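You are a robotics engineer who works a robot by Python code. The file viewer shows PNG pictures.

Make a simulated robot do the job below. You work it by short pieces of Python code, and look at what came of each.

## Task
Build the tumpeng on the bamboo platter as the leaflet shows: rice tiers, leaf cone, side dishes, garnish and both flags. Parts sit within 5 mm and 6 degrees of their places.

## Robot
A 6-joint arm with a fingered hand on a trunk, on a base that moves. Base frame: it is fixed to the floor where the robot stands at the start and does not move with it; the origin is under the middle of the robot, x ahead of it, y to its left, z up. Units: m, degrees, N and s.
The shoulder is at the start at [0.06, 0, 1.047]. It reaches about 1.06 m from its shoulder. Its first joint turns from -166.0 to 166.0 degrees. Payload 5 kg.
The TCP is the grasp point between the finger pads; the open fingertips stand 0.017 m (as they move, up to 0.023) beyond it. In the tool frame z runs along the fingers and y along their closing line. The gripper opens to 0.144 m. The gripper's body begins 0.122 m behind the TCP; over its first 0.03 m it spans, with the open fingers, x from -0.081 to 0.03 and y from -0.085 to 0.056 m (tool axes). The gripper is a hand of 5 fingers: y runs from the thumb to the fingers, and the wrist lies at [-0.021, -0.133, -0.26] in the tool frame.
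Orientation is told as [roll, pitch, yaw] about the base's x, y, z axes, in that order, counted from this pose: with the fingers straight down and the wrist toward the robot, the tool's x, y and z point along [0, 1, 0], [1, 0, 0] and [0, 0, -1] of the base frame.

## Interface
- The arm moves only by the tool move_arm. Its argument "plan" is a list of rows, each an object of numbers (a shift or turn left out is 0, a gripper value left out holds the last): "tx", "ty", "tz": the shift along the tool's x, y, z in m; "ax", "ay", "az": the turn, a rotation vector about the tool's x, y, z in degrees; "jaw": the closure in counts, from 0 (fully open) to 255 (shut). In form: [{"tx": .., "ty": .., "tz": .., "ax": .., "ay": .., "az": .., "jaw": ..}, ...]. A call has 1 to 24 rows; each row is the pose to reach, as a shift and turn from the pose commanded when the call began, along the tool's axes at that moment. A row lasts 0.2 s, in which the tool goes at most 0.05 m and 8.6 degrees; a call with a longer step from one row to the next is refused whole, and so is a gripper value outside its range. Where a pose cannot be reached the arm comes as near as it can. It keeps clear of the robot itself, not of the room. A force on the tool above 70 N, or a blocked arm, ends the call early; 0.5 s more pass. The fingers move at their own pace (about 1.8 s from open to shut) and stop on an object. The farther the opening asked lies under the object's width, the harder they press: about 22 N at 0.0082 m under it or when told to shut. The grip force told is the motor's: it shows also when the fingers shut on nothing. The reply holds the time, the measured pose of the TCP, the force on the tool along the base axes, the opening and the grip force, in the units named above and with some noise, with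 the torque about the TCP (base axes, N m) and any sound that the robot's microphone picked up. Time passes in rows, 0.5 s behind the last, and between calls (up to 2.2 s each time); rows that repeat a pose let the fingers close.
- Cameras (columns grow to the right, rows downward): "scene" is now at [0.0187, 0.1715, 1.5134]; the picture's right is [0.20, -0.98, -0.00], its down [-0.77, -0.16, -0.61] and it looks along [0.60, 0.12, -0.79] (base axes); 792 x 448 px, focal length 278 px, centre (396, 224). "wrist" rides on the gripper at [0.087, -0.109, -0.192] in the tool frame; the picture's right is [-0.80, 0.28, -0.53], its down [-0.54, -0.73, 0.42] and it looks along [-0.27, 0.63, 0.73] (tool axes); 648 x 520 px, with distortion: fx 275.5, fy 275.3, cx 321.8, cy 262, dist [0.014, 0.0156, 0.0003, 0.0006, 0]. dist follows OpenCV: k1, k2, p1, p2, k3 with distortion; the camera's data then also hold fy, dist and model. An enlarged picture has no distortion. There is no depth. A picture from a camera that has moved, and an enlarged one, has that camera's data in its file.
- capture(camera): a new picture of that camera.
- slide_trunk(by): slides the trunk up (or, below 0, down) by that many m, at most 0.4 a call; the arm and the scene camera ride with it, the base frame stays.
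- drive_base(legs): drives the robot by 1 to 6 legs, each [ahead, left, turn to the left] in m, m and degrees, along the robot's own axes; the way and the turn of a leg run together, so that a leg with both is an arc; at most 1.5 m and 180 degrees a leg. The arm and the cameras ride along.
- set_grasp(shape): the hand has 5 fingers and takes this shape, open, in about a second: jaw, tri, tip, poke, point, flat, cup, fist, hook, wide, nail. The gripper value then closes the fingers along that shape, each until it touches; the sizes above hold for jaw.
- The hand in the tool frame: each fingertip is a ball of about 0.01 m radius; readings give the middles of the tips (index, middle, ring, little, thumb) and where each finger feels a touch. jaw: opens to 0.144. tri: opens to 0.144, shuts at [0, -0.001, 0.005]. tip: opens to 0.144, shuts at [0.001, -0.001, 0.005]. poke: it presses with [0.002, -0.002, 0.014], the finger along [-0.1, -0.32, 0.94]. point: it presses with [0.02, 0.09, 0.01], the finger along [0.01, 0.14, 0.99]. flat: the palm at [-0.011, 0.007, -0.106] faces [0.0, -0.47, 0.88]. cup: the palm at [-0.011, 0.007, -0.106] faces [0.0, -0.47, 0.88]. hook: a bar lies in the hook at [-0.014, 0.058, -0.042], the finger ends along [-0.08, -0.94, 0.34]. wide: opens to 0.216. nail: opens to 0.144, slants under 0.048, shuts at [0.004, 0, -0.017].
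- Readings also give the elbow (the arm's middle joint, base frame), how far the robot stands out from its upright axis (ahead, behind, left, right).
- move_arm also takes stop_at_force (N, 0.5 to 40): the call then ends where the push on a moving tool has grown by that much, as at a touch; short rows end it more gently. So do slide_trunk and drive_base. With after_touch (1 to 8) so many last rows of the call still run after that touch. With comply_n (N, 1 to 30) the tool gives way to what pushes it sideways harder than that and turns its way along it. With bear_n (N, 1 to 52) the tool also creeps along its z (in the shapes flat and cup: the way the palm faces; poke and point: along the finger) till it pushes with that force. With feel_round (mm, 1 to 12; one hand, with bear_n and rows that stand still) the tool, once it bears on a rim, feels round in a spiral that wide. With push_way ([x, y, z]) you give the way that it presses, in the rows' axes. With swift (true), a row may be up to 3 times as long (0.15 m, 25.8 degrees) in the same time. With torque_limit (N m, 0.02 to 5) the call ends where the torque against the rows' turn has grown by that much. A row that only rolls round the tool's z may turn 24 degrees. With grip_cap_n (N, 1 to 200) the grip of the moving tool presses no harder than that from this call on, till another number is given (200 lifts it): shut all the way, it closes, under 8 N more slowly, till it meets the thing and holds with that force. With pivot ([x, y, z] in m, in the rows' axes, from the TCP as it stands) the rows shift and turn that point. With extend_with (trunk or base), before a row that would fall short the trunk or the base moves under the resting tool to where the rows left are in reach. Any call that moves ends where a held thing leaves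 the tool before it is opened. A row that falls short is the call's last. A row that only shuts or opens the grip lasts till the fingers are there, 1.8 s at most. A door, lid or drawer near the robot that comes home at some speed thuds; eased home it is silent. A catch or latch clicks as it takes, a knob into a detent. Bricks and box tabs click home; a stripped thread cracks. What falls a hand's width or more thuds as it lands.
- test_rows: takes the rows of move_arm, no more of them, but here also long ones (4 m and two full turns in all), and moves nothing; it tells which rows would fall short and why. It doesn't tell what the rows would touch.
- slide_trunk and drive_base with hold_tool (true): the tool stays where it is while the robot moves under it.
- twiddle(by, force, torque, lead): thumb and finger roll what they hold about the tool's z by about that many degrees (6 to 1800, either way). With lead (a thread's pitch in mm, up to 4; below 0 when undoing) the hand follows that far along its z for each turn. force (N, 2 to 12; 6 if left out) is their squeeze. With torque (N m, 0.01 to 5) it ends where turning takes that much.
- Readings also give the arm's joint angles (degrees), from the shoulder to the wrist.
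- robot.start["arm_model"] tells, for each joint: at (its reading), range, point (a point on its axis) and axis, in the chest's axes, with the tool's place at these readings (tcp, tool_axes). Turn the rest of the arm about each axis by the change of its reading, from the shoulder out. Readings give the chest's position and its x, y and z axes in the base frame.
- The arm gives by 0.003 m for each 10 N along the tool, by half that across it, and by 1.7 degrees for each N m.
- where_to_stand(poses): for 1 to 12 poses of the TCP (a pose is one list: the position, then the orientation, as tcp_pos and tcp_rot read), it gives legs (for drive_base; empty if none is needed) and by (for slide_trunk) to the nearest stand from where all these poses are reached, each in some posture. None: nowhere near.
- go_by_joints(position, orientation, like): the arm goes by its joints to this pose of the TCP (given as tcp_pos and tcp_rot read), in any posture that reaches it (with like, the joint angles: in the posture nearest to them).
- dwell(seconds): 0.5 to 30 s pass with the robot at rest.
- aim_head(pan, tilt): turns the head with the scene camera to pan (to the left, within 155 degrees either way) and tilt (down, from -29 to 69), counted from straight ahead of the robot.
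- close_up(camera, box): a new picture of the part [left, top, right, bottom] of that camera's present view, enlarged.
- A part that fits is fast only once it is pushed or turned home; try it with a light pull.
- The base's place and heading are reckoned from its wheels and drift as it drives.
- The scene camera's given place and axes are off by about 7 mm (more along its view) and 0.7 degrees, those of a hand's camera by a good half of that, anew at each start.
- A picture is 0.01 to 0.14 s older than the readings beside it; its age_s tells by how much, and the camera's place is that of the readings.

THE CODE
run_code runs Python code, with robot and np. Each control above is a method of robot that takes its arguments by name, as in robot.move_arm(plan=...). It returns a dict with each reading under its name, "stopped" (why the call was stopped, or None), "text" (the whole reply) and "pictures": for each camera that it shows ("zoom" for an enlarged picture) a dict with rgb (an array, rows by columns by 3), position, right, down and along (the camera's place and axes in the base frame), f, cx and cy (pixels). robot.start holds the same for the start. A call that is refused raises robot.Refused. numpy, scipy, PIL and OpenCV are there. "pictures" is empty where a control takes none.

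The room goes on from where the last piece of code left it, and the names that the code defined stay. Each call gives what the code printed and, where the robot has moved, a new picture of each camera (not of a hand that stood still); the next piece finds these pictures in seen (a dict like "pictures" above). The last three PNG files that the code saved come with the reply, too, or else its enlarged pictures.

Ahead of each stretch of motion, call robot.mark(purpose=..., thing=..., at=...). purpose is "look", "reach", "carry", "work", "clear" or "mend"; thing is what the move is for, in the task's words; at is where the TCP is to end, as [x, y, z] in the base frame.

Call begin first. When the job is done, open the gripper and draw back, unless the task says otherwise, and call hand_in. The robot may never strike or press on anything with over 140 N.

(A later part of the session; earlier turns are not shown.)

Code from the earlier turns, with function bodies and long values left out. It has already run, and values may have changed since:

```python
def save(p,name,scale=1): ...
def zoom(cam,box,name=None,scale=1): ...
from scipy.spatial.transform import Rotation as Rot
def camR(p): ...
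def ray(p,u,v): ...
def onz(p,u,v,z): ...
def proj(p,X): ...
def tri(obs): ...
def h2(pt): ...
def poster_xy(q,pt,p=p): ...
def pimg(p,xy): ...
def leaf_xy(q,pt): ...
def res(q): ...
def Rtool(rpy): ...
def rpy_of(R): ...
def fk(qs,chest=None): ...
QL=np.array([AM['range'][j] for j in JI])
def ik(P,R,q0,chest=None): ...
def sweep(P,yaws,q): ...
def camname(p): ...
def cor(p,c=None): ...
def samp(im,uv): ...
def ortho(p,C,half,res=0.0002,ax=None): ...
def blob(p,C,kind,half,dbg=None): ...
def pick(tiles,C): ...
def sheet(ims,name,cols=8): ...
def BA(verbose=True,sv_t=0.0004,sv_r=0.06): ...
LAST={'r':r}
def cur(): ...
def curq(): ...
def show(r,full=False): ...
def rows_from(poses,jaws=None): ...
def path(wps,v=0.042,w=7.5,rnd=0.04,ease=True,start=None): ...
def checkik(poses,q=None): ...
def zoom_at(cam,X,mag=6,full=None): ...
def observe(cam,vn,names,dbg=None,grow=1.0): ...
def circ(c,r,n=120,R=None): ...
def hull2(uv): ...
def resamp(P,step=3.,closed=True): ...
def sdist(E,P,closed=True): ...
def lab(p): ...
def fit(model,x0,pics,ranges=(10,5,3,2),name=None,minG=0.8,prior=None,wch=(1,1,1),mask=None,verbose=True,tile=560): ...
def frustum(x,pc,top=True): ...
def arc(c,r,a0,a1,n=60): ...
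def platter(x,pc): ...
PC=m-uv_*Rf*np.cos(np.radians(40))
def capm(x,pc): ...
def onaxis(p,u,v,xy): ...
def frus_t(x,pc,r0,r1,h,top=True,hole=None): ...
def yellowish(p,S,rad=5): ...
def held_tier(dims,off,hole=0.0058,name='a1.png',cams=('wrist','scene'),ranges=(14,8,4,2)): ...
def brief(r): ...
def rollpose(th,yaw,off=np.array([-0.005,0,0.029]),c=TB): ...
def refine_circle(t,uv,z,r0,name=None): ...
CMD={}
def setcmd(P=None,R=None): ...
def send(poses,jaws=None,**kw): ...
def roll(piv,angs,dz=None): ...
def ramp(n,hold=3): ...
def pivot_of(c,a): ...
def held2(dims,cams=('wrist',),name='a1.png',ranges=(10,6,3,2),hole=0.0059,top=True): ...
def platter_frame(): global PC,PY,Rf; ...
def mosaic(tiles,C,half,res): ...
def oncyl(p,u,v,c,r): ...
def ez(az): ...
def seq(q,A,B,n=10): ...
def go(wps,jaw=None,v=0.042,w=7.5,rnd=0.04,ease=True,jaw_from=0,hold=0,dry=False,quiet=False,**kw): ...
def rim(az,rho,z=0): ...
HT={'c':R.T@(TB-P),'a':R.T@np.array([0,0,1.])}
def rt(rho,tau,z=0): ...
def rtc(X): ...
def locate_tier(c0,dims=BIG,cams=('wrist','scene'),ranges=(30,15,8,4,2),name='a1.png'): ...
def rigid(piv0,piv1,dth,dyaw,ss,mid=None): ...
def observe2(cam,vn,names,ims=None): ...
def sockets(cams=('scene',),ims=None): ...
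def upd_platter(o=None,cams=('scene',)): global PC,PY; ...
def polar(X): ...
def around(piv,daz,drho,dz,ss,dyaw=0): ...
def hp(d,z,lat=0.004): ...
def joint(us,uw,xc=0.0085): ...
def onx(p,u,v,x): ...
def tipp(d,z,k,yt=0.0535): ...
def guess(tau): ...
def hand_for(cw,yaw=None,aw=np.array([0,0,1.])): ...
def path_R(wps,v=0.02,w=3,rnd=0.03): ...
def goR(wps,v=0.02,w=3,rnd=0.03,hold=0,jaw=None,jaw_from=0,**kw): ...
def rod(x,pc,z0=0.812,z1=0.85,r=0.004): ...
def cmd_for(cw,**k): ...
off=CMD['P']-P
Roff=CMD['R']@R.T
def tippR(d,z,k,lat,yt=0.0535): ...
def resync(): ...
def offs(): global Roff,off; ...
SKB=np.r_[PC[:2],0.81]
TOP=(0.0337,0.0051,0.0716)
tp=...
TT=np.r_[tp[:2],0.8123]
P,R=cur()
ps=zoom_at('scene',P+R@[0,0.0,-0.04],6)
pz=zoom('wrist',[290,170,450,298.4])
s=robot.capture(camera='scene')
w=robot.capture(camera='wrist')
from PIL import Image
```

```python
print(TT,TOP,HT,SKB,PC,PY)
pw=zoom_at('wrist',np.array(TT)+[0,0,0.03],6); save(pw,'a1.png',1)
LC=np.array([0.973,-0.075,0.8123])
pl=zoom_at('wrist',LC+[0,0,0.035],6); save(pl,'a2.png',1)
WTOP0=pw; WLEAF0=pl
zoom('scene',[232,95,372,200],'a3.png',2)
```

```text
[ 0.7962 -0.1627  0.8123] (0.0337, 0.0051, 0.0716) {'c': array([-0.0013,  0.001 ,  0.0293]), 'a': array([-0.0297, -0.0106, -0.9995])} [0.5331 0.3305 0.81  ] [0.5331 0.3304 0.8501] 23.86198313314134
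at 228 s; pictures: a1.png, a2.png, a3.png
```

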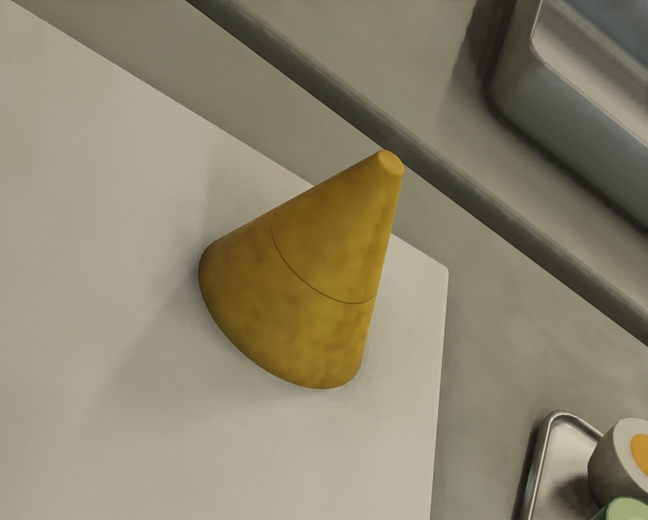

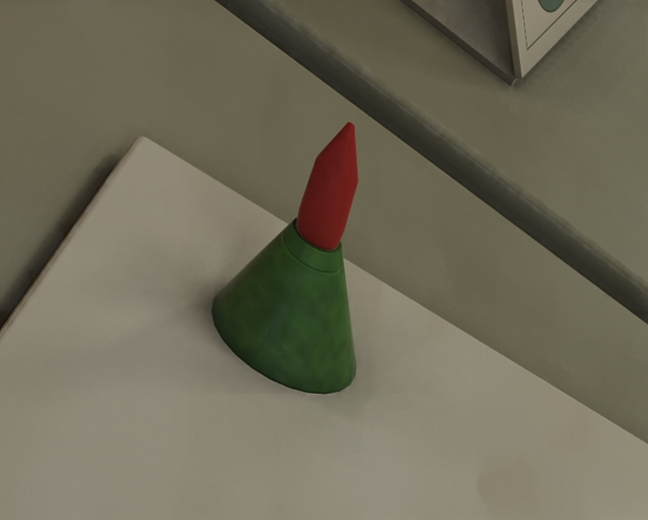

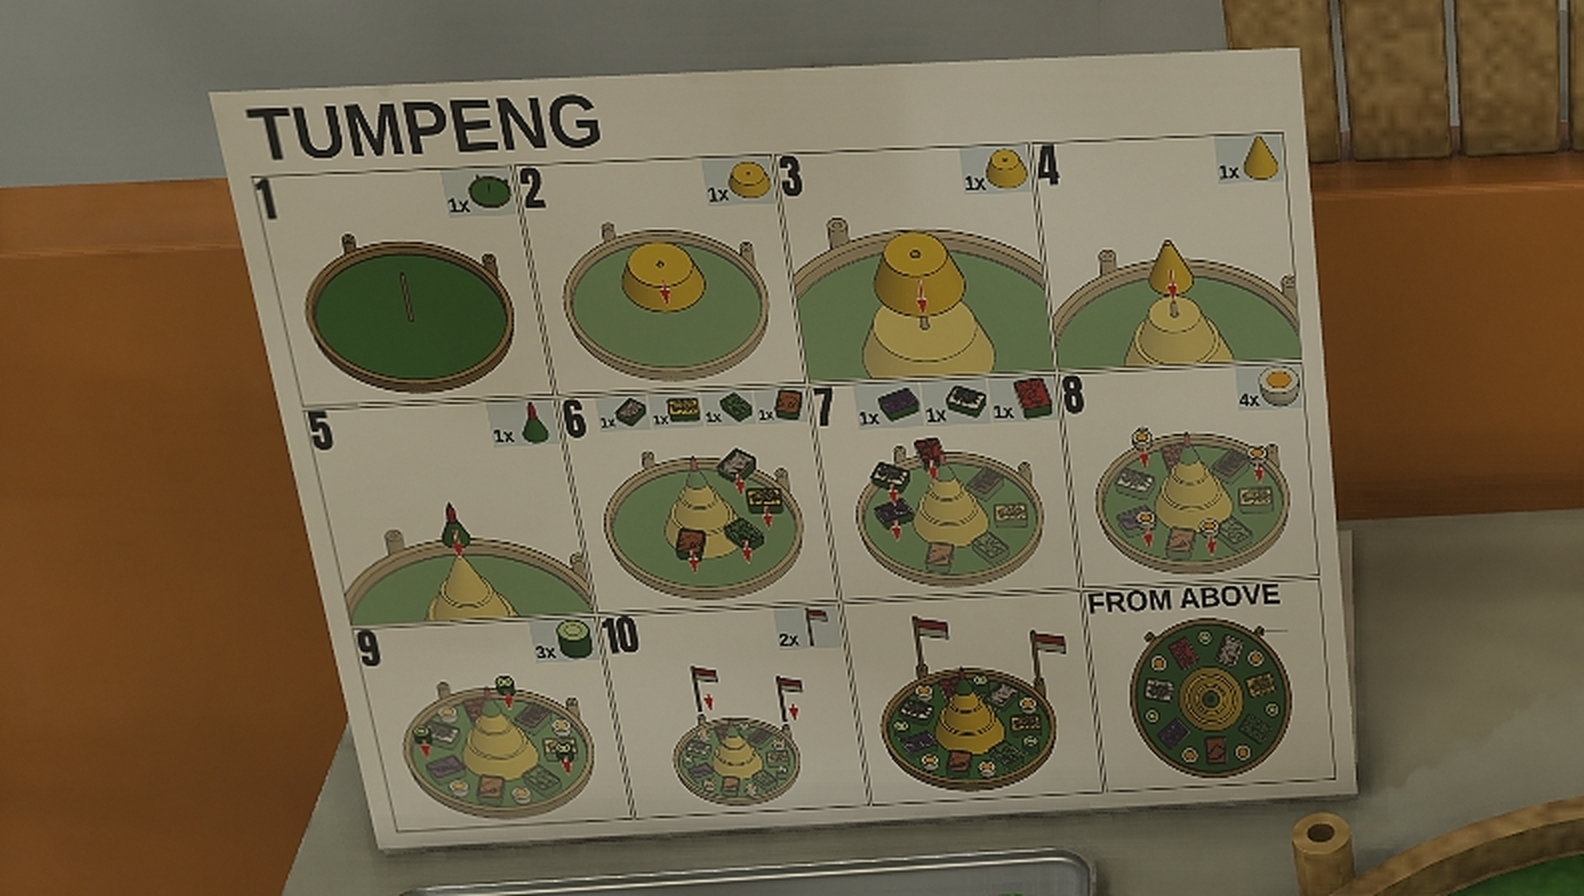

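```python
def mtop(x,pc): return frustum([x[0],x[1],0.8123,0.8123+TOP[2],TOP[0],TOP[1]],pc)
ims=[]
x=fit(mtop,TT[:2],[pw],name=ims,ranges=(12,6,3,2),tile=500)
def mleaf(x,pc):
    cx,cy,r0,r1,h1,rc,h2,h3=x
    z=0.8123
    A=proj(pc,circ([cx,cy,z],r0));B=proj(pc,circ([cx,cy,z+h1],r1))
    C=proj(pc,circ([cx,cy,z+h1],rc));D=proj(pc,circ([cx,cy,z+h2],rc));E=proj(pc,circ([cx,cy,z+h3],0.0008))
    return [(hull2(np.vstack([A,B])),True),(hull2(np.vstack([C,D,E])),True)]
c=onz(cor(pl),283,335,0.8123); print(c)
xl=fit(mleaf,[c[0],c[1],0.0214,0.007,0.037,0.0065,0.062,0.073],[pl],name=ims,ranges=(14,8,4,2),tile=500)
sheet(ims,'a1.png',2)
print(LAST['r']['text'])
for yaw in (-70,-60,-50,-40,-30):
    resync()
    go([([0.77,-0.12,0.95],yaw),([x[0],x[1],0.93],yaw),([x[0],x[1],0.859],yaw)],dry=True)
```

```text
[ 0.7981 -0.1655] n 224 inl 0.64
[ 0.9805 -0.0776  0.8123]
[ 0.9789 -0.0772  0.0217  0.0069  0.0373  0.0061  0.0576  0.0725] n 252 inl 0.98
t: 218.1
tcp_pos: [0.6054, 0.2037, 0.9864]
tcp_rot: [-0.6, -0.5, -72.1]
force: [0.3, -0.3, 0.5]
wrist_torque: [-0.01, 0.03, -0.01]
width: 0.1302
grasp_force: 0.1
shape: tip
fingertips: [[0.0, 0.0801, 0.0041], [-0.0128, -0.005, -0.0611], [-0.0364, -0.01, -0.0759], [-0.0531, -0.0124, -0.0803], [-0.0005, -0.0833, 0.0032]]
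joint angles: [-33.8, 24.8, 0.0, 85.3, -67.0, 100.6, 83.2]
elbow: [0.2124, 0.102, 1.3498]
trunk travel left (down, up): [-0.456, 0.134]
robot x, y, heading: [0.0004, 0.0048, -0.1]
stands out: [0.669, 0.319, 0.386, 0.319]
chest position: [0.0008, 0.0012, 1.0457]
chest axes: [[1.0, 0.0, -0.001], [0.0, 1.0, -0.0012], [0.001, 0.0012, 1.0]]
head pan, tilt: [20.0, 50.1]
rows 14 ik (np.float64(0.0), np.float64(4.8), np.float64(65.4), array([  4.,  47.,  68., -59.,  65.,  69.]))
rows 14 ik (np.float64(0.0), np.float64(4.8), np.float64(55.2), array([  5.,  44.,  74., -56.,  55.,  65.]))
rows 14 ik (np.float64(0.0), np.float64(5.8), np.float64(45.7), array([  7.,  41.,  78., -52.,  46.,  58.]))
rows 14 ik (np.float64(0.0), np.float64(6.9), np.float64(37.0), array([  9.,  40.,  81., -46.,  37.,  48.]))
rows 14 ik (np.float64(0.0), np.float64(10.0), np.float64(30.0), array([ 11.,  39.,  82., -34.,  30.,  32.]))
at 228 s; pictures: a1.png
```

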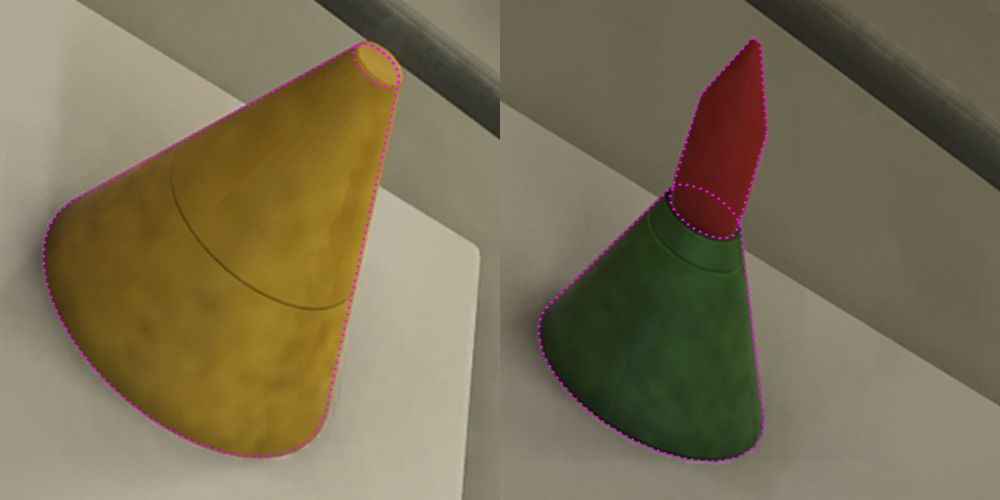

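```python
TT=np.array([0.797,-0.164,0.8123])
robot.mark(purpose='reach',thing='rice top',at=[0.797,-0.164,0.859])
resync()
r=go([([0.78,-0.13,0.965],-55),([0.797,-0.164,0.915],-55)],jaw=125,hold=2,quiet=True); brief(r)
pw=zoom_at('wrist',TT+[0,0,0.035],3)
x=fit(mtop,TT[:2],[pw],name='a1.png',ranges=(12,6,3,2),tile=600,mask=yellowish)
pl2=zoom_at('wrist',np.r_[xl[:2],0.85],5)
if pl2 is not None: xl2=fit(mleaf,xl,[pl2],name='a2.png',ranges=(14,8,4,2),tile=500)
```

```text
t 232.1 pos [0.7988, -0.1641, 0.9114] [0.4, 0.3, -54.9] meanF  [0.17, -0.25, -0.17] F [0.3, -0.6, -0.1] T [0.02, 0.0, 0.0] w 0.071 gf 0.2 None
   tips [[0.0004, 0.0469, 0.0063], [-0.0134, -0.0052, -0.0665], [-0.0362, -0.01, -0.0796], [-0.0506, -0.0118, -0.088], [-0.0001, -0.0476, 0.0044]] 
   touch None
[ 0.7977 -0.1618] n 205 inl 0.94
[ 0.9783 -0.0759  0.0221  0.0084  0.0341  0.0047  0.0633  0.0678] n 126 inl 0.7
at 232 s; pictures: scene, wrist, a1.png, a2.png
```

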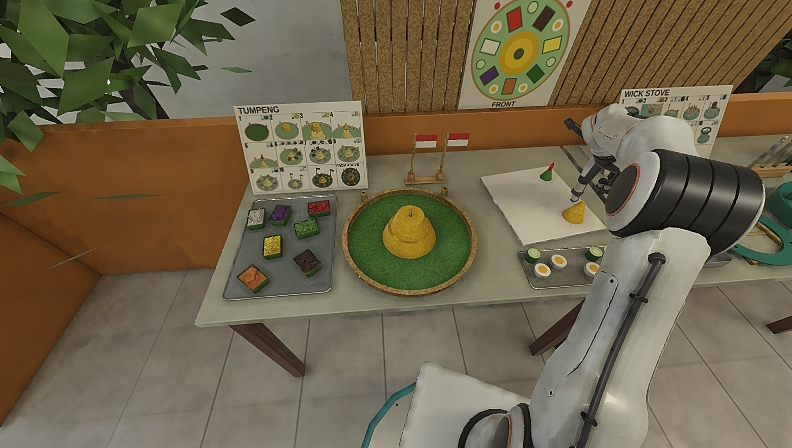

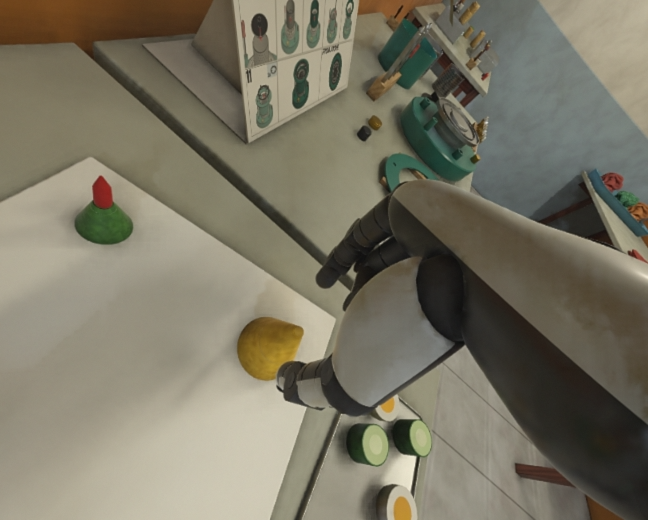

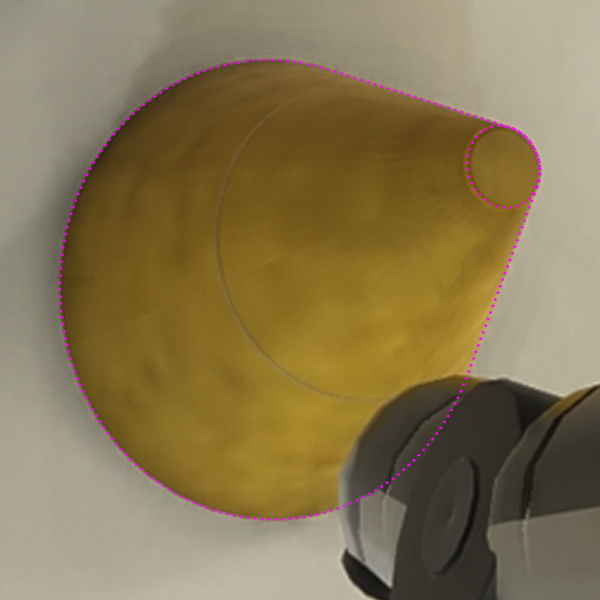

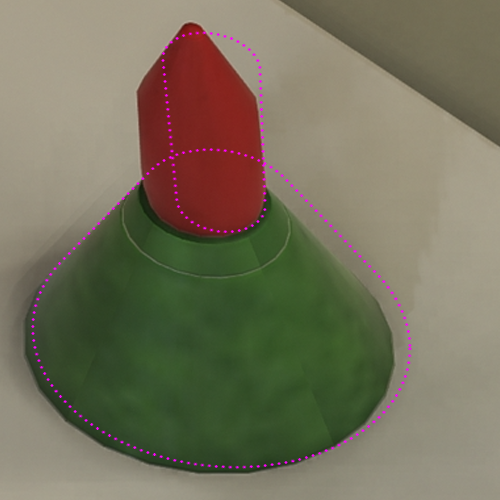

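```python
TT=np.array([x[0],x[1],0.8123])
LEAFD=xl[2:].copy()
xl3=fit(lambda y,pc:mleaf(np.r_[y,LEAFD],pc),[0.977,-0.074],[pl2],ranges=(25,14,8,4,2),name='a2.png',tile=400)
# free pictures while the scene camera has a clear view
U0=robot.capture(camera='scene')['pictures']['scene']
UF=[zoom_at('scene',np.array(X),6) for X in ([0.81,0.36,0.9],[0.48,0.72,0.83],[0.31,0.65,0.83])]
upd_platter()
offs(); print(off)
R=Roff@Rtool([0,0,-55])
robot.mark(purpose='reach',thing='rice top',at=[TT[0],TT[1],0.859])
r=goR([(np.r_[TT[:2],0.885]+off,R),(np.r_[TT[:2],0.858]+off,R)],v=0.018,rnd=0.01)
r=send([(CMD['P'],CMD['R'])]*7,[255]*7); brief(r)
```

```text
[ 0.9772 -0.0741] n 332 inl 0.6
platter [0.5331 0.3304 0.8501] 23.85 Rf now 0.2209 [('sL', 'scene'), ('sR', 'scene')]
[-0.0018  0.0001  0.0036]
t 236.7 pos [0.7967, -0.1612, 0.8591] [0.3, -0.1, -55.0] meanF  [-0.06, 0.04, 0.16] F [-0.7, -0.4, 0.3] T [-0.01, 0.03, 0.0] w 0.0288 gf 22.2 None
   tips [[0.0008, 0.0255, 0.0046], [-0.0127, -0.0032, -0.0832], [-0.036, -0.0072, -0.0937], [-0.0519, -0.0081, -0.1003], [-0.0004, -0.0239, 0.0041]] 
   touch  [[-0.0014, 0.0191, 0.0078], -, -, -, [-0.0021, -0.0176, 0.0071]]
at 237 s; pictures: scene, wrist, a2.png
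```

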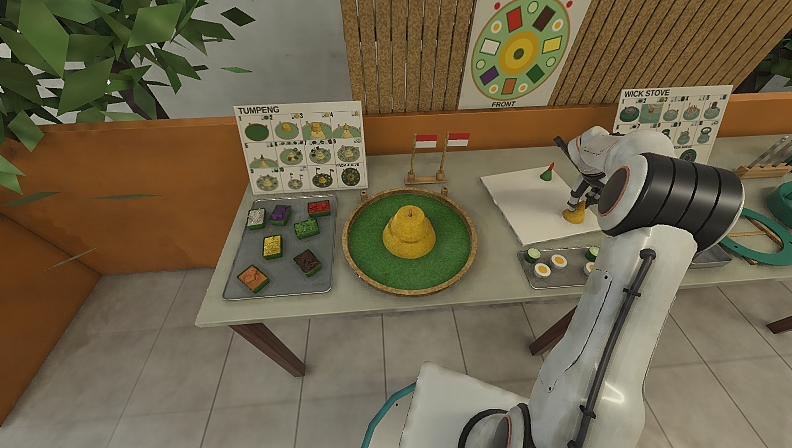

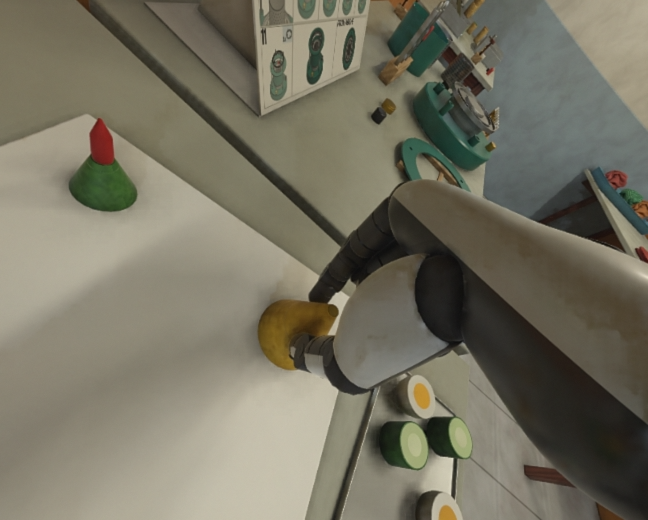

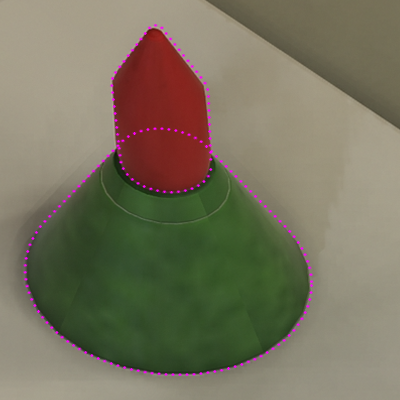

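```python
P,R=cur(); HT['c']=R.T@(TT-P); HT['a']=R.T@np.array([0,0,1.])
held2(TOP,hole=None,name='a1.png')
robot.mark(purpose='carry',thing='rice top',at=[PC[0],PC[1],0.957])
P0,R0=CMD['P'].copy(),CMD['R'].copy()
r=send([(P0+[0,0,d],R0) for d in (0.002,0.006,0.013,0.023,0.036,0.05,0.06)]); brief(r)
held2(TOP,hole=None,name='a2.png')
```

```text
bottom centre [ 0.7978 -0.1638  0.8132] tilt 0.2 in tool [-0.0008  0.0027  0.0459] axis dev (x,y) deg [ 0.4 -0. ] lowest z 0.8131
t 238.5 pos [0.797, -0.1615, 0.92] [-0.1, -0.2, -55.0] meanF None F [0.2, 0.6, -1.4] T [0.0, -0.01, 0.0] w 0.0281 gf 21.8 None
   tips [[0.0, 0.0254, 0.0058], [-0.0114, -0.0036, -0.0826], [-0.0354, -0.0063, -0.0931], [-0.0519, -0.0081, -0.1003], [-0.0004, -0.0239, 0.0041]] 
   touch  [[-0.0009, 0.0186, 0.0083], -, -, -, [-0.0006, -0.0172, 0.0076]]
bottom centre [ 0.7965 -0.1631  0.875 ] tilt 0.9 in tool [0.0003 0.0013 0.045 ] axis dev (x,y) deg [0.6 0.6] lowest z 0.8745
at 239 s; pictures: scene, wrist, a1.png, a2.png
```

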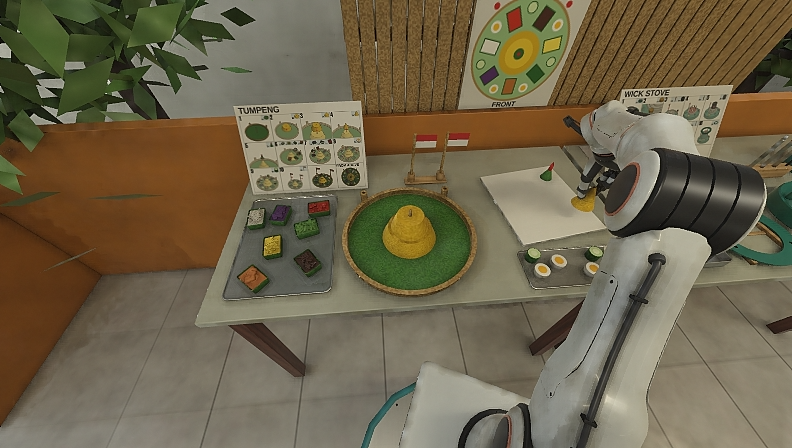

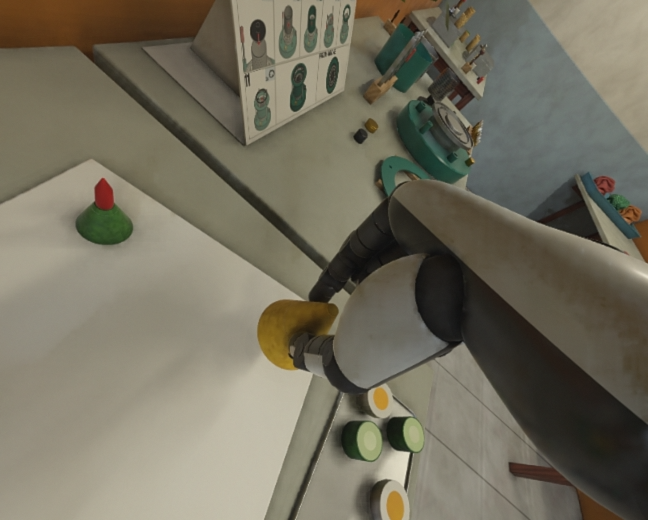

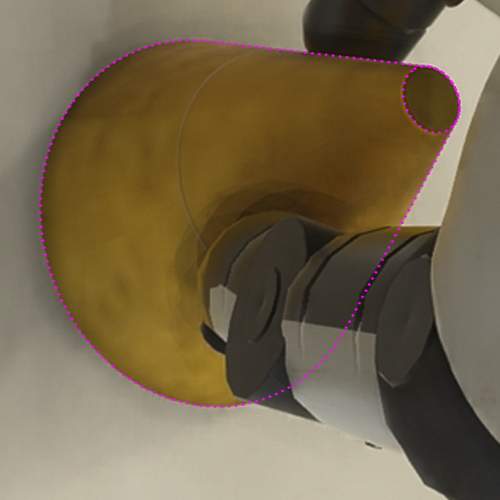

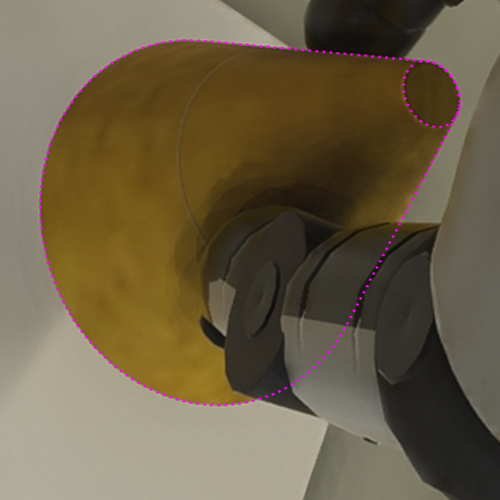

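```python
offs()
Pt,Rt=cmd_for([PC[0],PC[1],0.946],yaw=-5)
print(Pt,rpy_of(Rt))
r=goR([(np.array([0.76,-0.09,1.0]),CMD['R']),(Pt+[0.01,-0.02,0.015],Rt),(Pt,Rt)],v=0.036,w=5,rnd=0.05,hold=2); brief(r)
c,a=held2(TOP,cams=('wrist','scene'),hole=None,name='a1.png')
def mmid(x,pc): return frustum([x[0],x[1],0.860,0.910,0.0577,0.0398],pc)
ps=zoom_at('scene',[PC[0],PC[1],0.93],6); save(ps,'a2.png',1.5)
pw=zoom_at('wrist',[PC[0],PC[1],0.93],3); save(pw,'a3.png',1.5)
```

```text
[0.5321 0.332  0.9926] [ 0.4198 -0.7273 -5.0054]
t 243.5 pos [0.5323, 0.3304, 0.9928] [0.7, -0.1, -60.0] meanF  [-0.25, 0.18, -0.78] F [0.3, -0.9, -1.7] T [0.03, -0.02, 0.0] w 0.0281 gf 21.6 None
   tips [[0.0, 0.0254, 0.0058], [-0.0114, -0.0036, -0.0826], [-0.0354, -0.0063, -0.0931], [-0.0519, -0.0081, -0.1003], [0.0011, -0.0237, 0.0044]] 
   touch  [[-0.0016, 0.0191, 0.008], -, -, -, [-0.0011, -0.0161, 0.0075]]
bottom centre [0.5338 0.3299 0.9424] tilt 2.7 in tool [ 0.0015 -0.      0.0504] axis dev (x,y) deg [0.9 2.4] lowest z 0.9408
at 244 s; pictures: scene, wrist, a1.png, a2.png, a3.png
```

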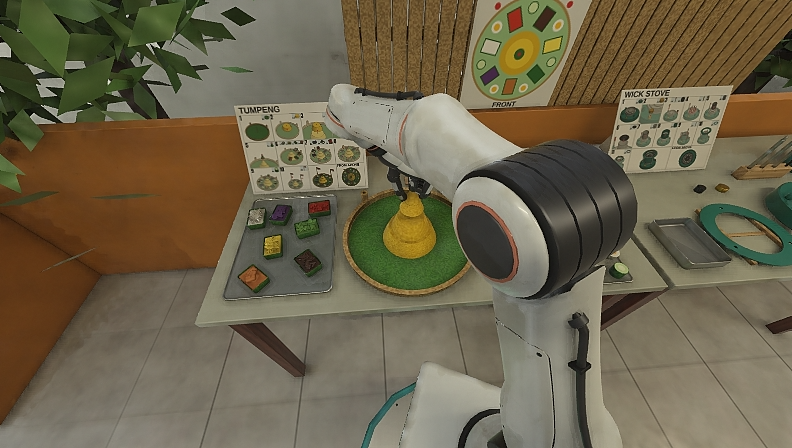

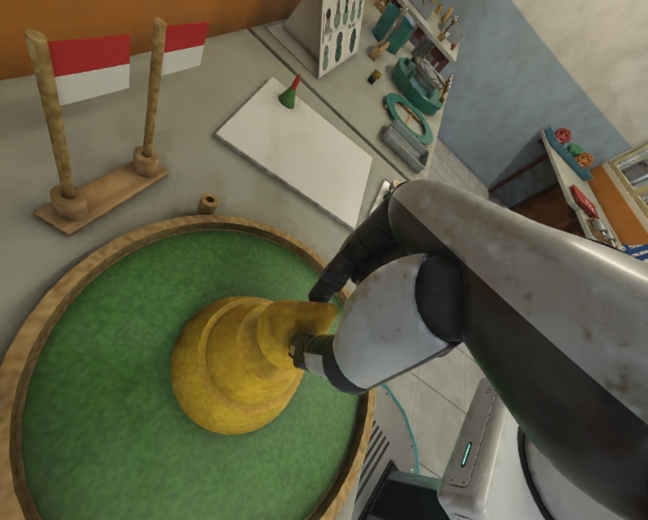

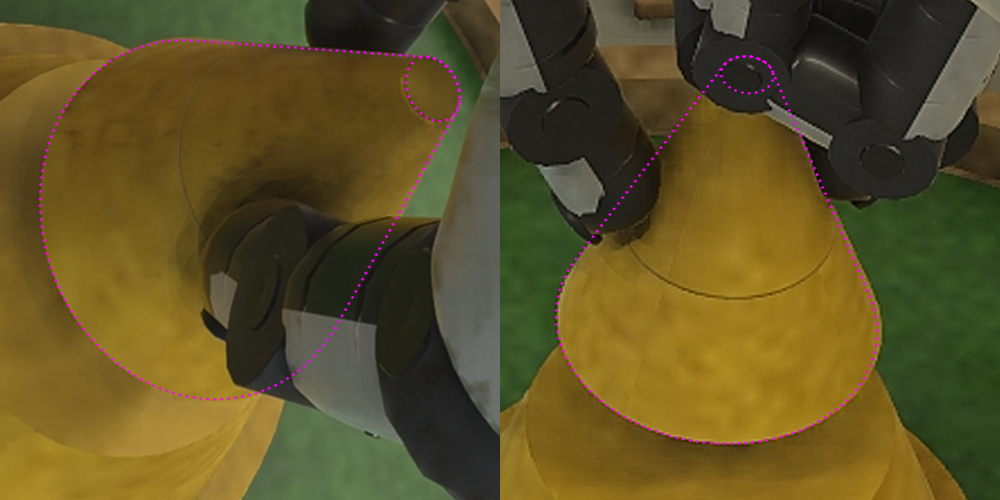

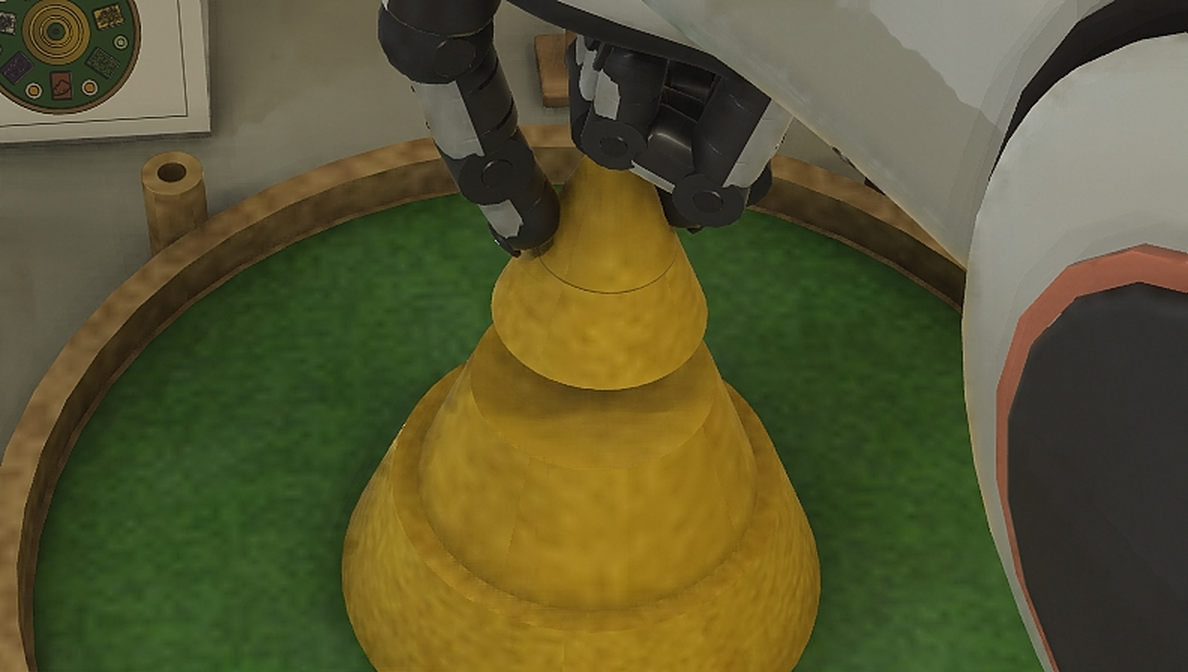

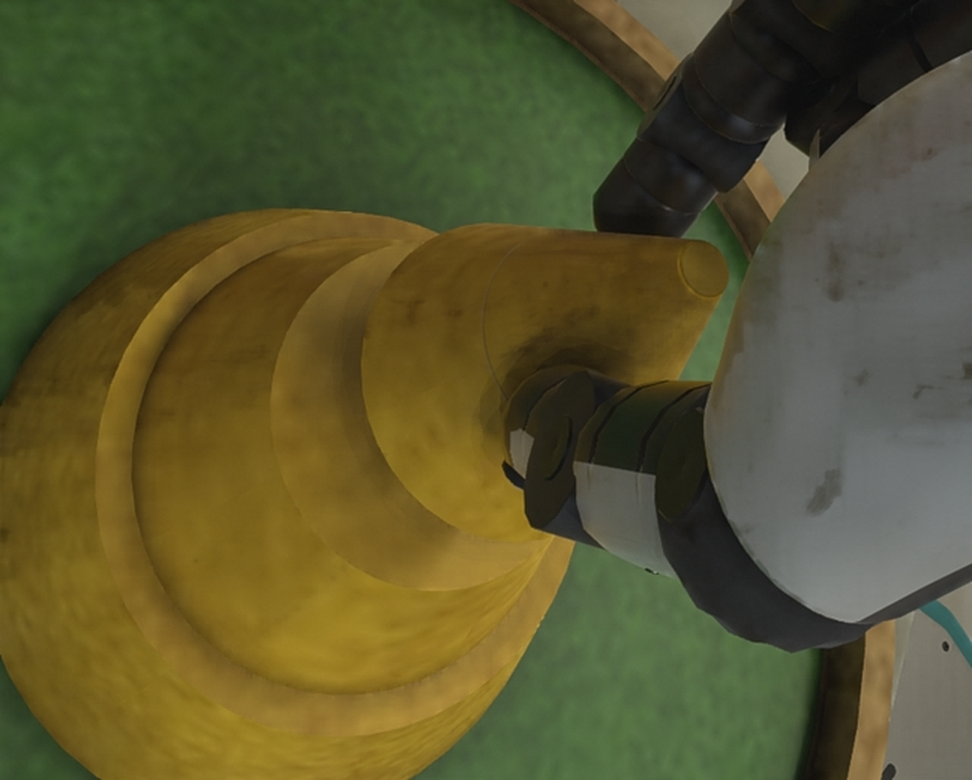

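```python
def mstack(x,pc):
    out=[]
    for z,rr in ((0.910,0.0398),(0.860,0.0654)):
        out.append((proj(pc,circ([x[0],x[1],z],rr)),True))
    A=proj(pc,circ([x[0],x[1],0.810],0.0843));B=proj(pc,circ([x[0],x[1],0.860],0.0654))
    out.append((hull2(np.vstack([A,B])),True))
    return out
ims=[]
pw=zoom_at('wrist',[PC[0],PC[1],0.90],2.5)
xs=fit(mstack,PC[:2],[ps],name=ims,ranges=(5,3,2),tile=500,mask=yellowish)
xw=fit(mstack,PC[:2],[pw],name=ims,ranges=(6,3,2),tile=500,mask=yellowish)
def mc(z):
    return lambda x,pc: frustum([x[0],x[1],z,z+TOP[2],TOP[0],TOP[1]],pc,top=False)
for z in (0.942,0.945,0.947):
    a=fit(mc(z),PC[:2],[ps],ranges=(8,4,2),mask=yellowish,verbose=False); b=fit(mc(z),PC[:2],[pw],ranges=(8,4,2),mask=yellowish,verbose=False)
    print(z,'scene rel',a-xs,'wrist rel',b-xw)
sheet(ims,'a1.png',2)
```

```text
[0.5335 0.3301] n 377 inl 0.58
[0.5345 0.3323] n 558 inl 0.68
0.942 scene rel [ 0.0004 -0.0011] wrist rel [-0.0005 -0.0031]
0.945 scene rel [-0.0022 -0.0017] wrist rel [-0.0008 -0.0018]
0.947 scene rel [-0.0039 -0.0021] wrist rel [-0.0007 -0.001 ]
at 244 s; pictures: a1.png
```

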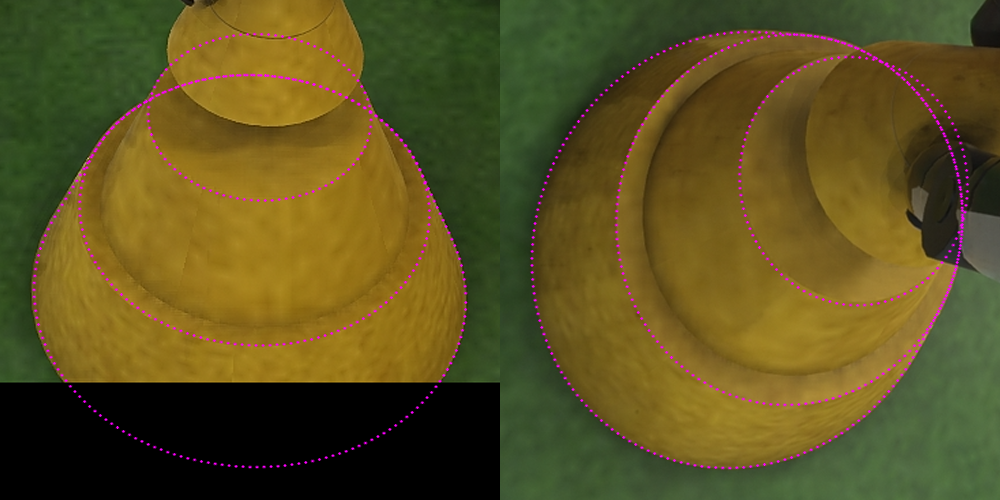

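```python
P0,R0=CMD['P']+[0.001,0.0018,0],CMD['R'].copy()
r=send([(P0+[0,0,-d],R0) for d in (0.002,0.005,0.008,0.011,0.014,0.018,0.022,0.026,0.030,0.033,0.036,0.038,0.04)],stop_at_force=3.5); brief(r)
ps=zoom_at('scene',[PC[0],PC[1],0.93],6); save(ps,'a2.png',1.5)
pw=zoom_at('wrist',[PC[0],PC[1],0.93],3); save(pw,'a3.png',1.5)
```

```text
t 246.6 pos [0.5342, 0.3337, 0.9604] [0.7, -0.2, -60.0] meanF None F [0.5, 1.7, 1.4] T [-0.04, -0.02, -0.01] w 0.0285 gf 22.0 stopped in row 13: the force on the tool changed by as much as was asked; the commanded pose now lies on the row's line, as far along as the tool got
   tips [[0.0, 0.0254, 0.0058], [-0.0114, -0.0036, -0.0826], [-0.0354, -0.0063, -0.0931], [-0.0519, -0.0081, -0.1003], [0.0011, -0.0237, 0.0044]] 
   touch  [[-0.0006, 0.0187, 0.0083], -, -, -, [-0.0008, -0.0163, 0.0068]]
at 247 s; pictures: scene, wrist, a2.png, a3.png
```

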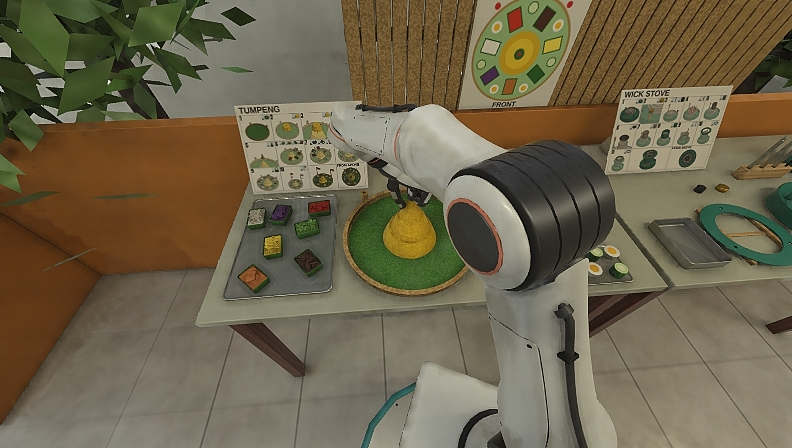

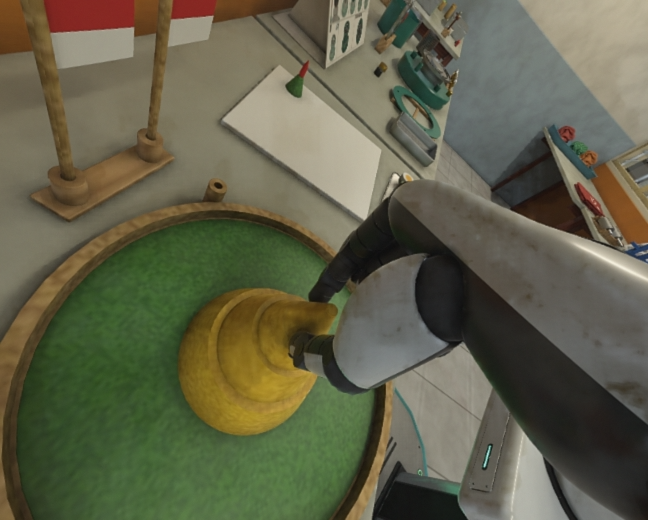

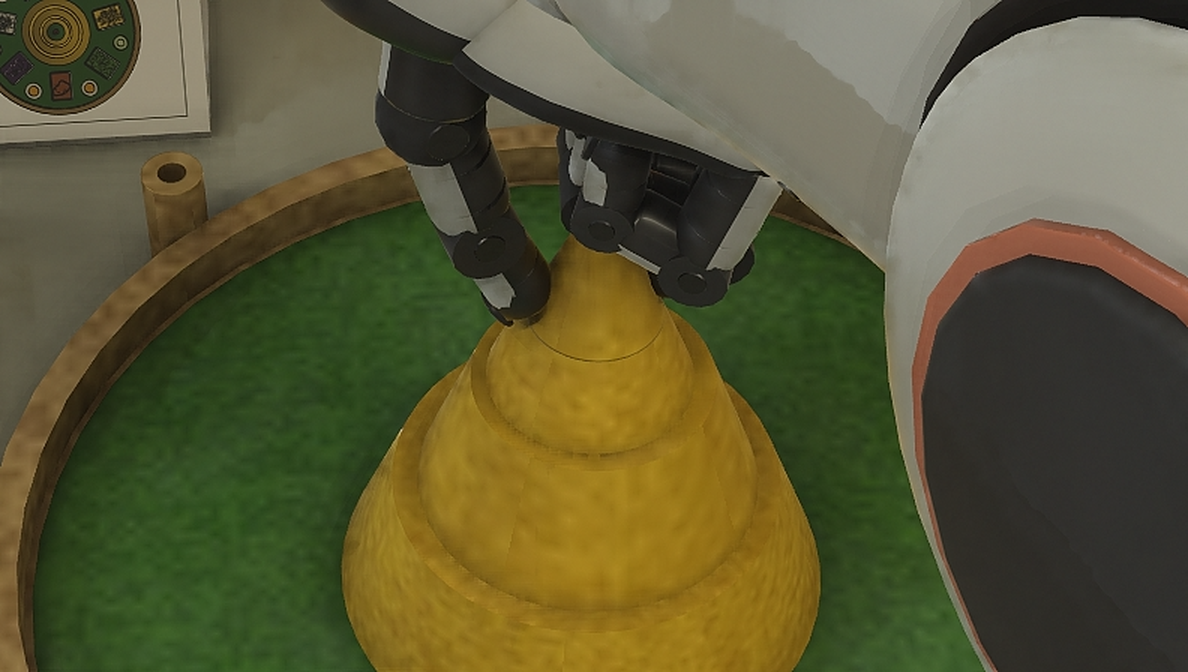

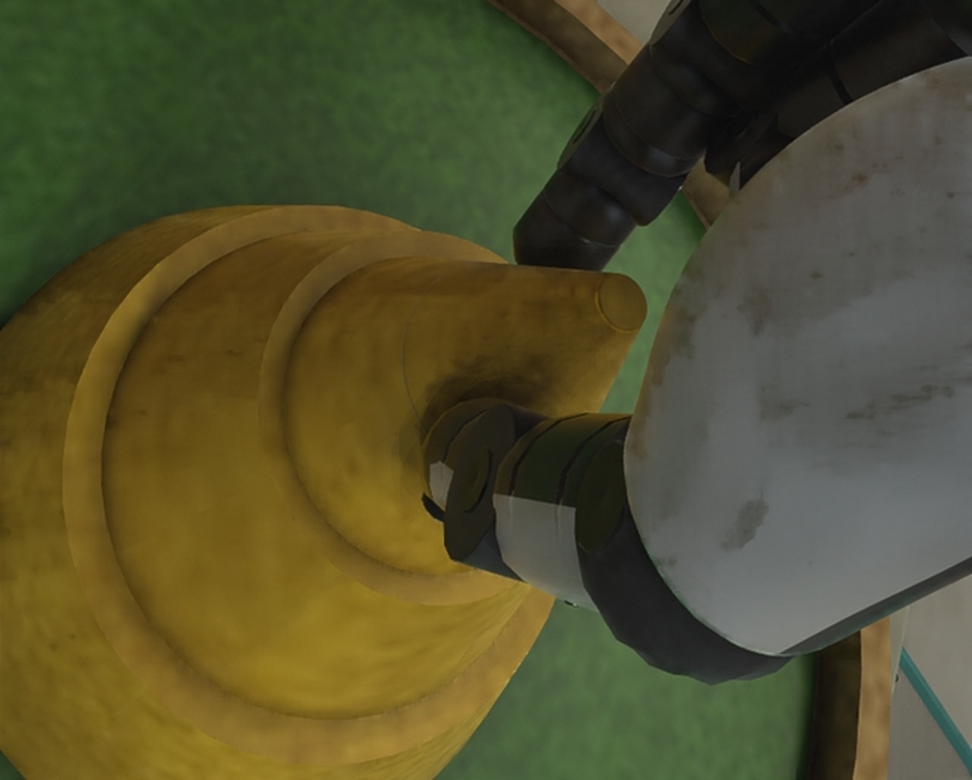

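```python
LC=np.array([0.9772,-0.0741,0.8123])
P0,R0=CMD['P'].copy(),CMD['R'].copy()
for yaw in (-35,-30,-25,-20,-10):
    go([(P0+[0,0,0.06],-60),([0.93,-0.04,0.99],yaw),([LC[0],LC[1],0.92],yaw),([LC[0],LC[1],0.865],yaw)],dry=True)
```

```text
rows 25 ik (np.float64(193.8), np.float64(57.0), np.float64(121.5), array([ -1.,  77.,  12., -60., 122., 109.]))
rows 25 ik (np.float64(188.0), np.float64(57.0), np.float64(120.2), array([ -1.,  78.,  12., -62., 120., 105.]))
rows 25 ik (np.float64(181.7), np.float64(57.0), np.float64(118.7), array([ -2.,  78.,  12., -64., 119., 102.]))
rows 25 ik (np.float64(175.0), np.float64(57.0), np.float64(117.0), array([ -2.,  78.,  12., -65., 117.,  98.]))
rows 25 ik (np.float64(160.4), np.float64(57.0), np.float64(113.2), array([ -3.,  78.,  12., -67., 113.,  92.]))
at 247 s; pictures: none, as the robot has not moved
```

```python
import types
used=set()
for k,v in list(globals().items()):
    if isinstance(v,types.FunctionType):
        def names(c):
            s=set(c.co_names)
            for cc in c.co_consts:
                if isinstance(cc,types.CodeType): s|=names(cc)
            return s
        used|={n for n in names(v.__code__) if n in globals() and not isinstance(globals()[n],(types.FunctionType,types.ModuleType,type))}
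print(sorted(used))
```

```text
['AM', 'C', 'CAL', 'CMD', 'FE', 'HD', 'HT', 'JI', 'LAST', 'OBS', 'P', 'PC', 'PRI', 'PY', 'QL', 'R', 'R0', 'RAD', 'Rf', 'Roff', 'S1', 'SAMEZ', 'SK', 'TB', 'TOP', 'VC', 'cell', 'cen', 'cl', 'f_', 'gl', 'l_', 'off', 'pa', 'ps', 'pz', 'robot', 'x']
at 247 s; pictures: none, as the robot has not moved
```

```python
_RZ=np.array([[0,1,0],[1,0,0],[0,0,-1.]]).T
def Rtool(rpy,_R=_RZ.copy()): return Rot.from_euler('xyz',rpy,degrees=True).as_matrix()@_R
def rpy_of(R,_R=_RZ.copy()): return Rot.from_matrix(R@_R.T).as_euler('xyz',degrees=True)
R0=_RZ.copy()
resync(); print(CMD, fk(curq(),np.array(LAST['r']['chest position']))[:2])
Pa=CMD['P'].copy()
for yaw in (-35,-30,-25,-20,-10):
    go([(Pa+[0,0,0.06],-60),([0.93,-0.04,0.99],yaw),([LC[0],LC[1],0.92],yaw),([LC[0],LC[1],0.865],yaw)],dry=True)
```

```text
{'P': array([0.5342, 0.3337, 0.9604]), 'R': array([[ 0.8659,  0.5   ,  0.0123],
       [ 0.5   , -0.866 ,  0.0031],
       [ 0.0122,  0.0035, -0.9999]])} (array([0.5335, 0.3348, 0.9587]), array([[ 0.8656,  0.5006,  0.0134],
       [ 0.5005, -0.8657,  0.0068],
       [ 0.015 ,  0.0008, -0.9999]]))
rows 19 ik (np.float64(26.1), np.float64(16.9), np.float64(66.8), array([  1.,  78.,  12., -41.,  67.,  22.]))
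rows 19 ik (np.float64(22.9), np.float64(21.4), np.float64(64.8), array([  2.,  78.,  12., -37.,  65.,  16.]))
rows 19 ik (np.float64(20.6), np.float64(24.4), np.float64(62.6), array([  3.,  78.,  12., -33.,  63.,  10.]))
rows 19 ik (np.float64(19.1), np.float64(26.4), np.float64(59.4), array([  4.,  78.,  12., -29.,  62.,   4.]))
rows 19 ik (np.float64(18.7), np.float64(28.3), np.float64(54.0), array([  5.,  78.,  12., -20.,  60., -10.]))
at 247 s; pictures: none, as the robot has not moved
```

```python
ch=np.array(LAST['r']['chest position']); print(ch,QL)
q=np.array([4,60,40,-20,50,0.])
for yaw in (-35,-25,-15,-5):
    row=[]
    for X in ([0.85,0.0,1.0],[0.90,-0.03,0.96],[0.94,-0.05,0.93],[0.977,-0.074,0.92],[0.977,-0.074,0.90],[0.977,-0.074,0.865]):
        q2,e=ik(np.array(X),Rtool([0,0,yaw]),q,ch); row.append((int(q2[2]),int(q2[4]),round(e,1)))
    print(yaw,row)
```

```text
[0.0006 0.0026 1.0451] [[-164.  164.]
 [ -84.  118.]
 [   2.  147.]
 [-164.  164.]
 [-164.  164.]
 [-172.  172.]]
-35 [(58, 63, np.float64(0.0)), (43, 65, np.float64(0.0)), (11, 76, np.float64(2.9)), (11, 70, np.float64(28.4)), (11, 69, np.float64(26.2)), (11, 66, np.float64(23.2))]
-25 [(62, 55, np.float64(0.0)), (47, 57, np.float64(0.0)), (23, 66, np.float64(0.0)), (11, 66, np.float64(23.0)), (11, 65, np.float64(20.8)), (11, 63, np.float64(17.7))]
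-15 [(64, 50, np.float64(0.0)), (49, 52, np.float64(0.0)), (28, 60, np.float64(0.0)), (11, 64, np.float64(20.9)), (11, 63, np.float64(18.6)), (11, 60, np.float64(15.6))]
-5 [(64, 48, np.float64(0.0)), (49, 51, np.float64(0.0)), (26, 60, np.float64(0.0)), (11, 63, np.float64(22.2)), (11, 62, np.float64(19.9)), (11, 59, np.float64(16.9))]
at 247 s; pictures: none, as the robot has not moved
```

```python
def Rlean(yaw,th,tx=0): return Rtool([0,0,yaw])@Rot.from_euler('yx',[th,tx],degrees=True).as_matrix()
for yaw,th in ((-55,20),(-55,25),(-45,22),(-45,25),(-60,28),(-40,25)):
    row=[]
    for X in ([0.85,0.0,1.0],[0.94,-0.05,0.96],[0.977,-0.074,0.92],[0.977,-0.074,0.865]):
        q2,e=ik(np.array(X),Rlean(yaw,th),np.array([4,60,40,-50,60,40.]),ch); row.append((int(q2[2]),int(q2[4]),float(round(e,1))))
    print(yaw,th,row)
def dryR(wps,v=0.036,w=5,rnd=0.04):
    poses=path_R(wps,v,w,rnd); print(len(poses),checkik(poses)); return poses
Rg=Rlean(-52,26)
ps_=dryR([(Pa+[0,0,0.055],CMD['R']),(np.array([0.93,-0.045,0.965]),Rg),(np.r_[LC[:2],0.915],Rg),(np.r_[LC[:2],0.865],Rg)])
```

```text
-55 20 [(75, 48, 0.0), (48, 53, 0.0), (28, 58, 0.0), (33, 51, 0.0)]
-55 25 [(80, 40, 0.0), (55, 44, 0.0), (41, 46, 0.0), (44, 40, 0.0)]
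-45 22 [(78, 37, 0.0), (52, 43, 0.0), (36, 47, 0.0), (40, 40, 0.0)]
-45 25 [(81, 33, 0.0), (56, 38, 0.0), (41, 41, 0.0), (44, 35, 0.0)]
-60 28 [(82, 40, 0.0), (58, 42, 0.0), (45, 44, 0.0), (48, 38, 0.0)]
-40 25 [(81, 31, 0.0), (55, 37, 0.0), (40, 41, 0.0), (43, 34, 0.0)]
22 (np.float64(0.0), np.float64(7.5), np.float64(36.5), array([  4.,  62.,  46., -33.,  36.,  63.]))
at 247 s; pictures: none, as the robot has not moved
```

```python
robot.mark(purpose='clear',thing='rice top',at=list(Pa+[0,0,0.055]))
r=send([(CMD['P'],CMD['R'])]*2,[165,165])
print(r['width'],r['force'])
Rg=Rlean(-55,22)
robot.mark(purpose='reach',thing='leaf cone',at=[LC[0],LC[1],0.865])
r=goR([(Pa+[0,0,0.075],CMD['R']),(np.array([0.95,-0.06,0.965]),Rg),(np.r_[LC[:2],0.912],Rg)],v=0.04,w=5,rnd=0.04,hold=2,jaw=185,jaw_from=6); brief(r)
pl=zoom_at('wrist',LC+[0,0,0.035],4)
ims=[]
y=fit(lambda y,pc:mleaf(np.r_[y,LEAFD],pc),LC[:2],[pl],ranges=(25,14,8,4,2),name=ims,tile=500)
ps=zoom_at('scene',[PC[0],PC[1],0.92],6)
xs=fit(mstack,PC[:2],[ps],name=ims,ranges=(5,3,2),tile=500,mask=yellowish)
a=fit(lambda x,pc: frustum([x[0],x[1],0.910,0.910+TOP[2],TOP[0],TOP[1]],pc),PC[:2],[ps],ranges=(5,3,2),name=ims,tile=500)
sheet(ims,'a1.png',3)
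```

```text
0.0507 [-0.8, 0.0, 0.6]
t 253.4 pos [0.9778, -0.0746, 0.911] [22.2, -0.2, -55.0] meanF  [0.01, 0.12, 0.02] F [-0.2, 0.6, -0.4] T [-0.03, 0.02, 0.01] w 0.0386 gf 0.0 None
   tips [[-0.0003, 0.0296, 0.0065], [-0.0116, -0.0059, -0.067], [-0.0352, -0.0096, -0.0773], [-0.0518, -0.0126, -0.0882], [-0.0001, -0.0319, 0.0049]] 
   touch None
[ 0.9775 -0.0752] n 169 inl 0.82
[0.5336 0.3302] n 397 inl 0.59
[0.5345 0.3312] n 145 inl 0.76
at 253 s; pictures: scene, wrist, a1.png
```

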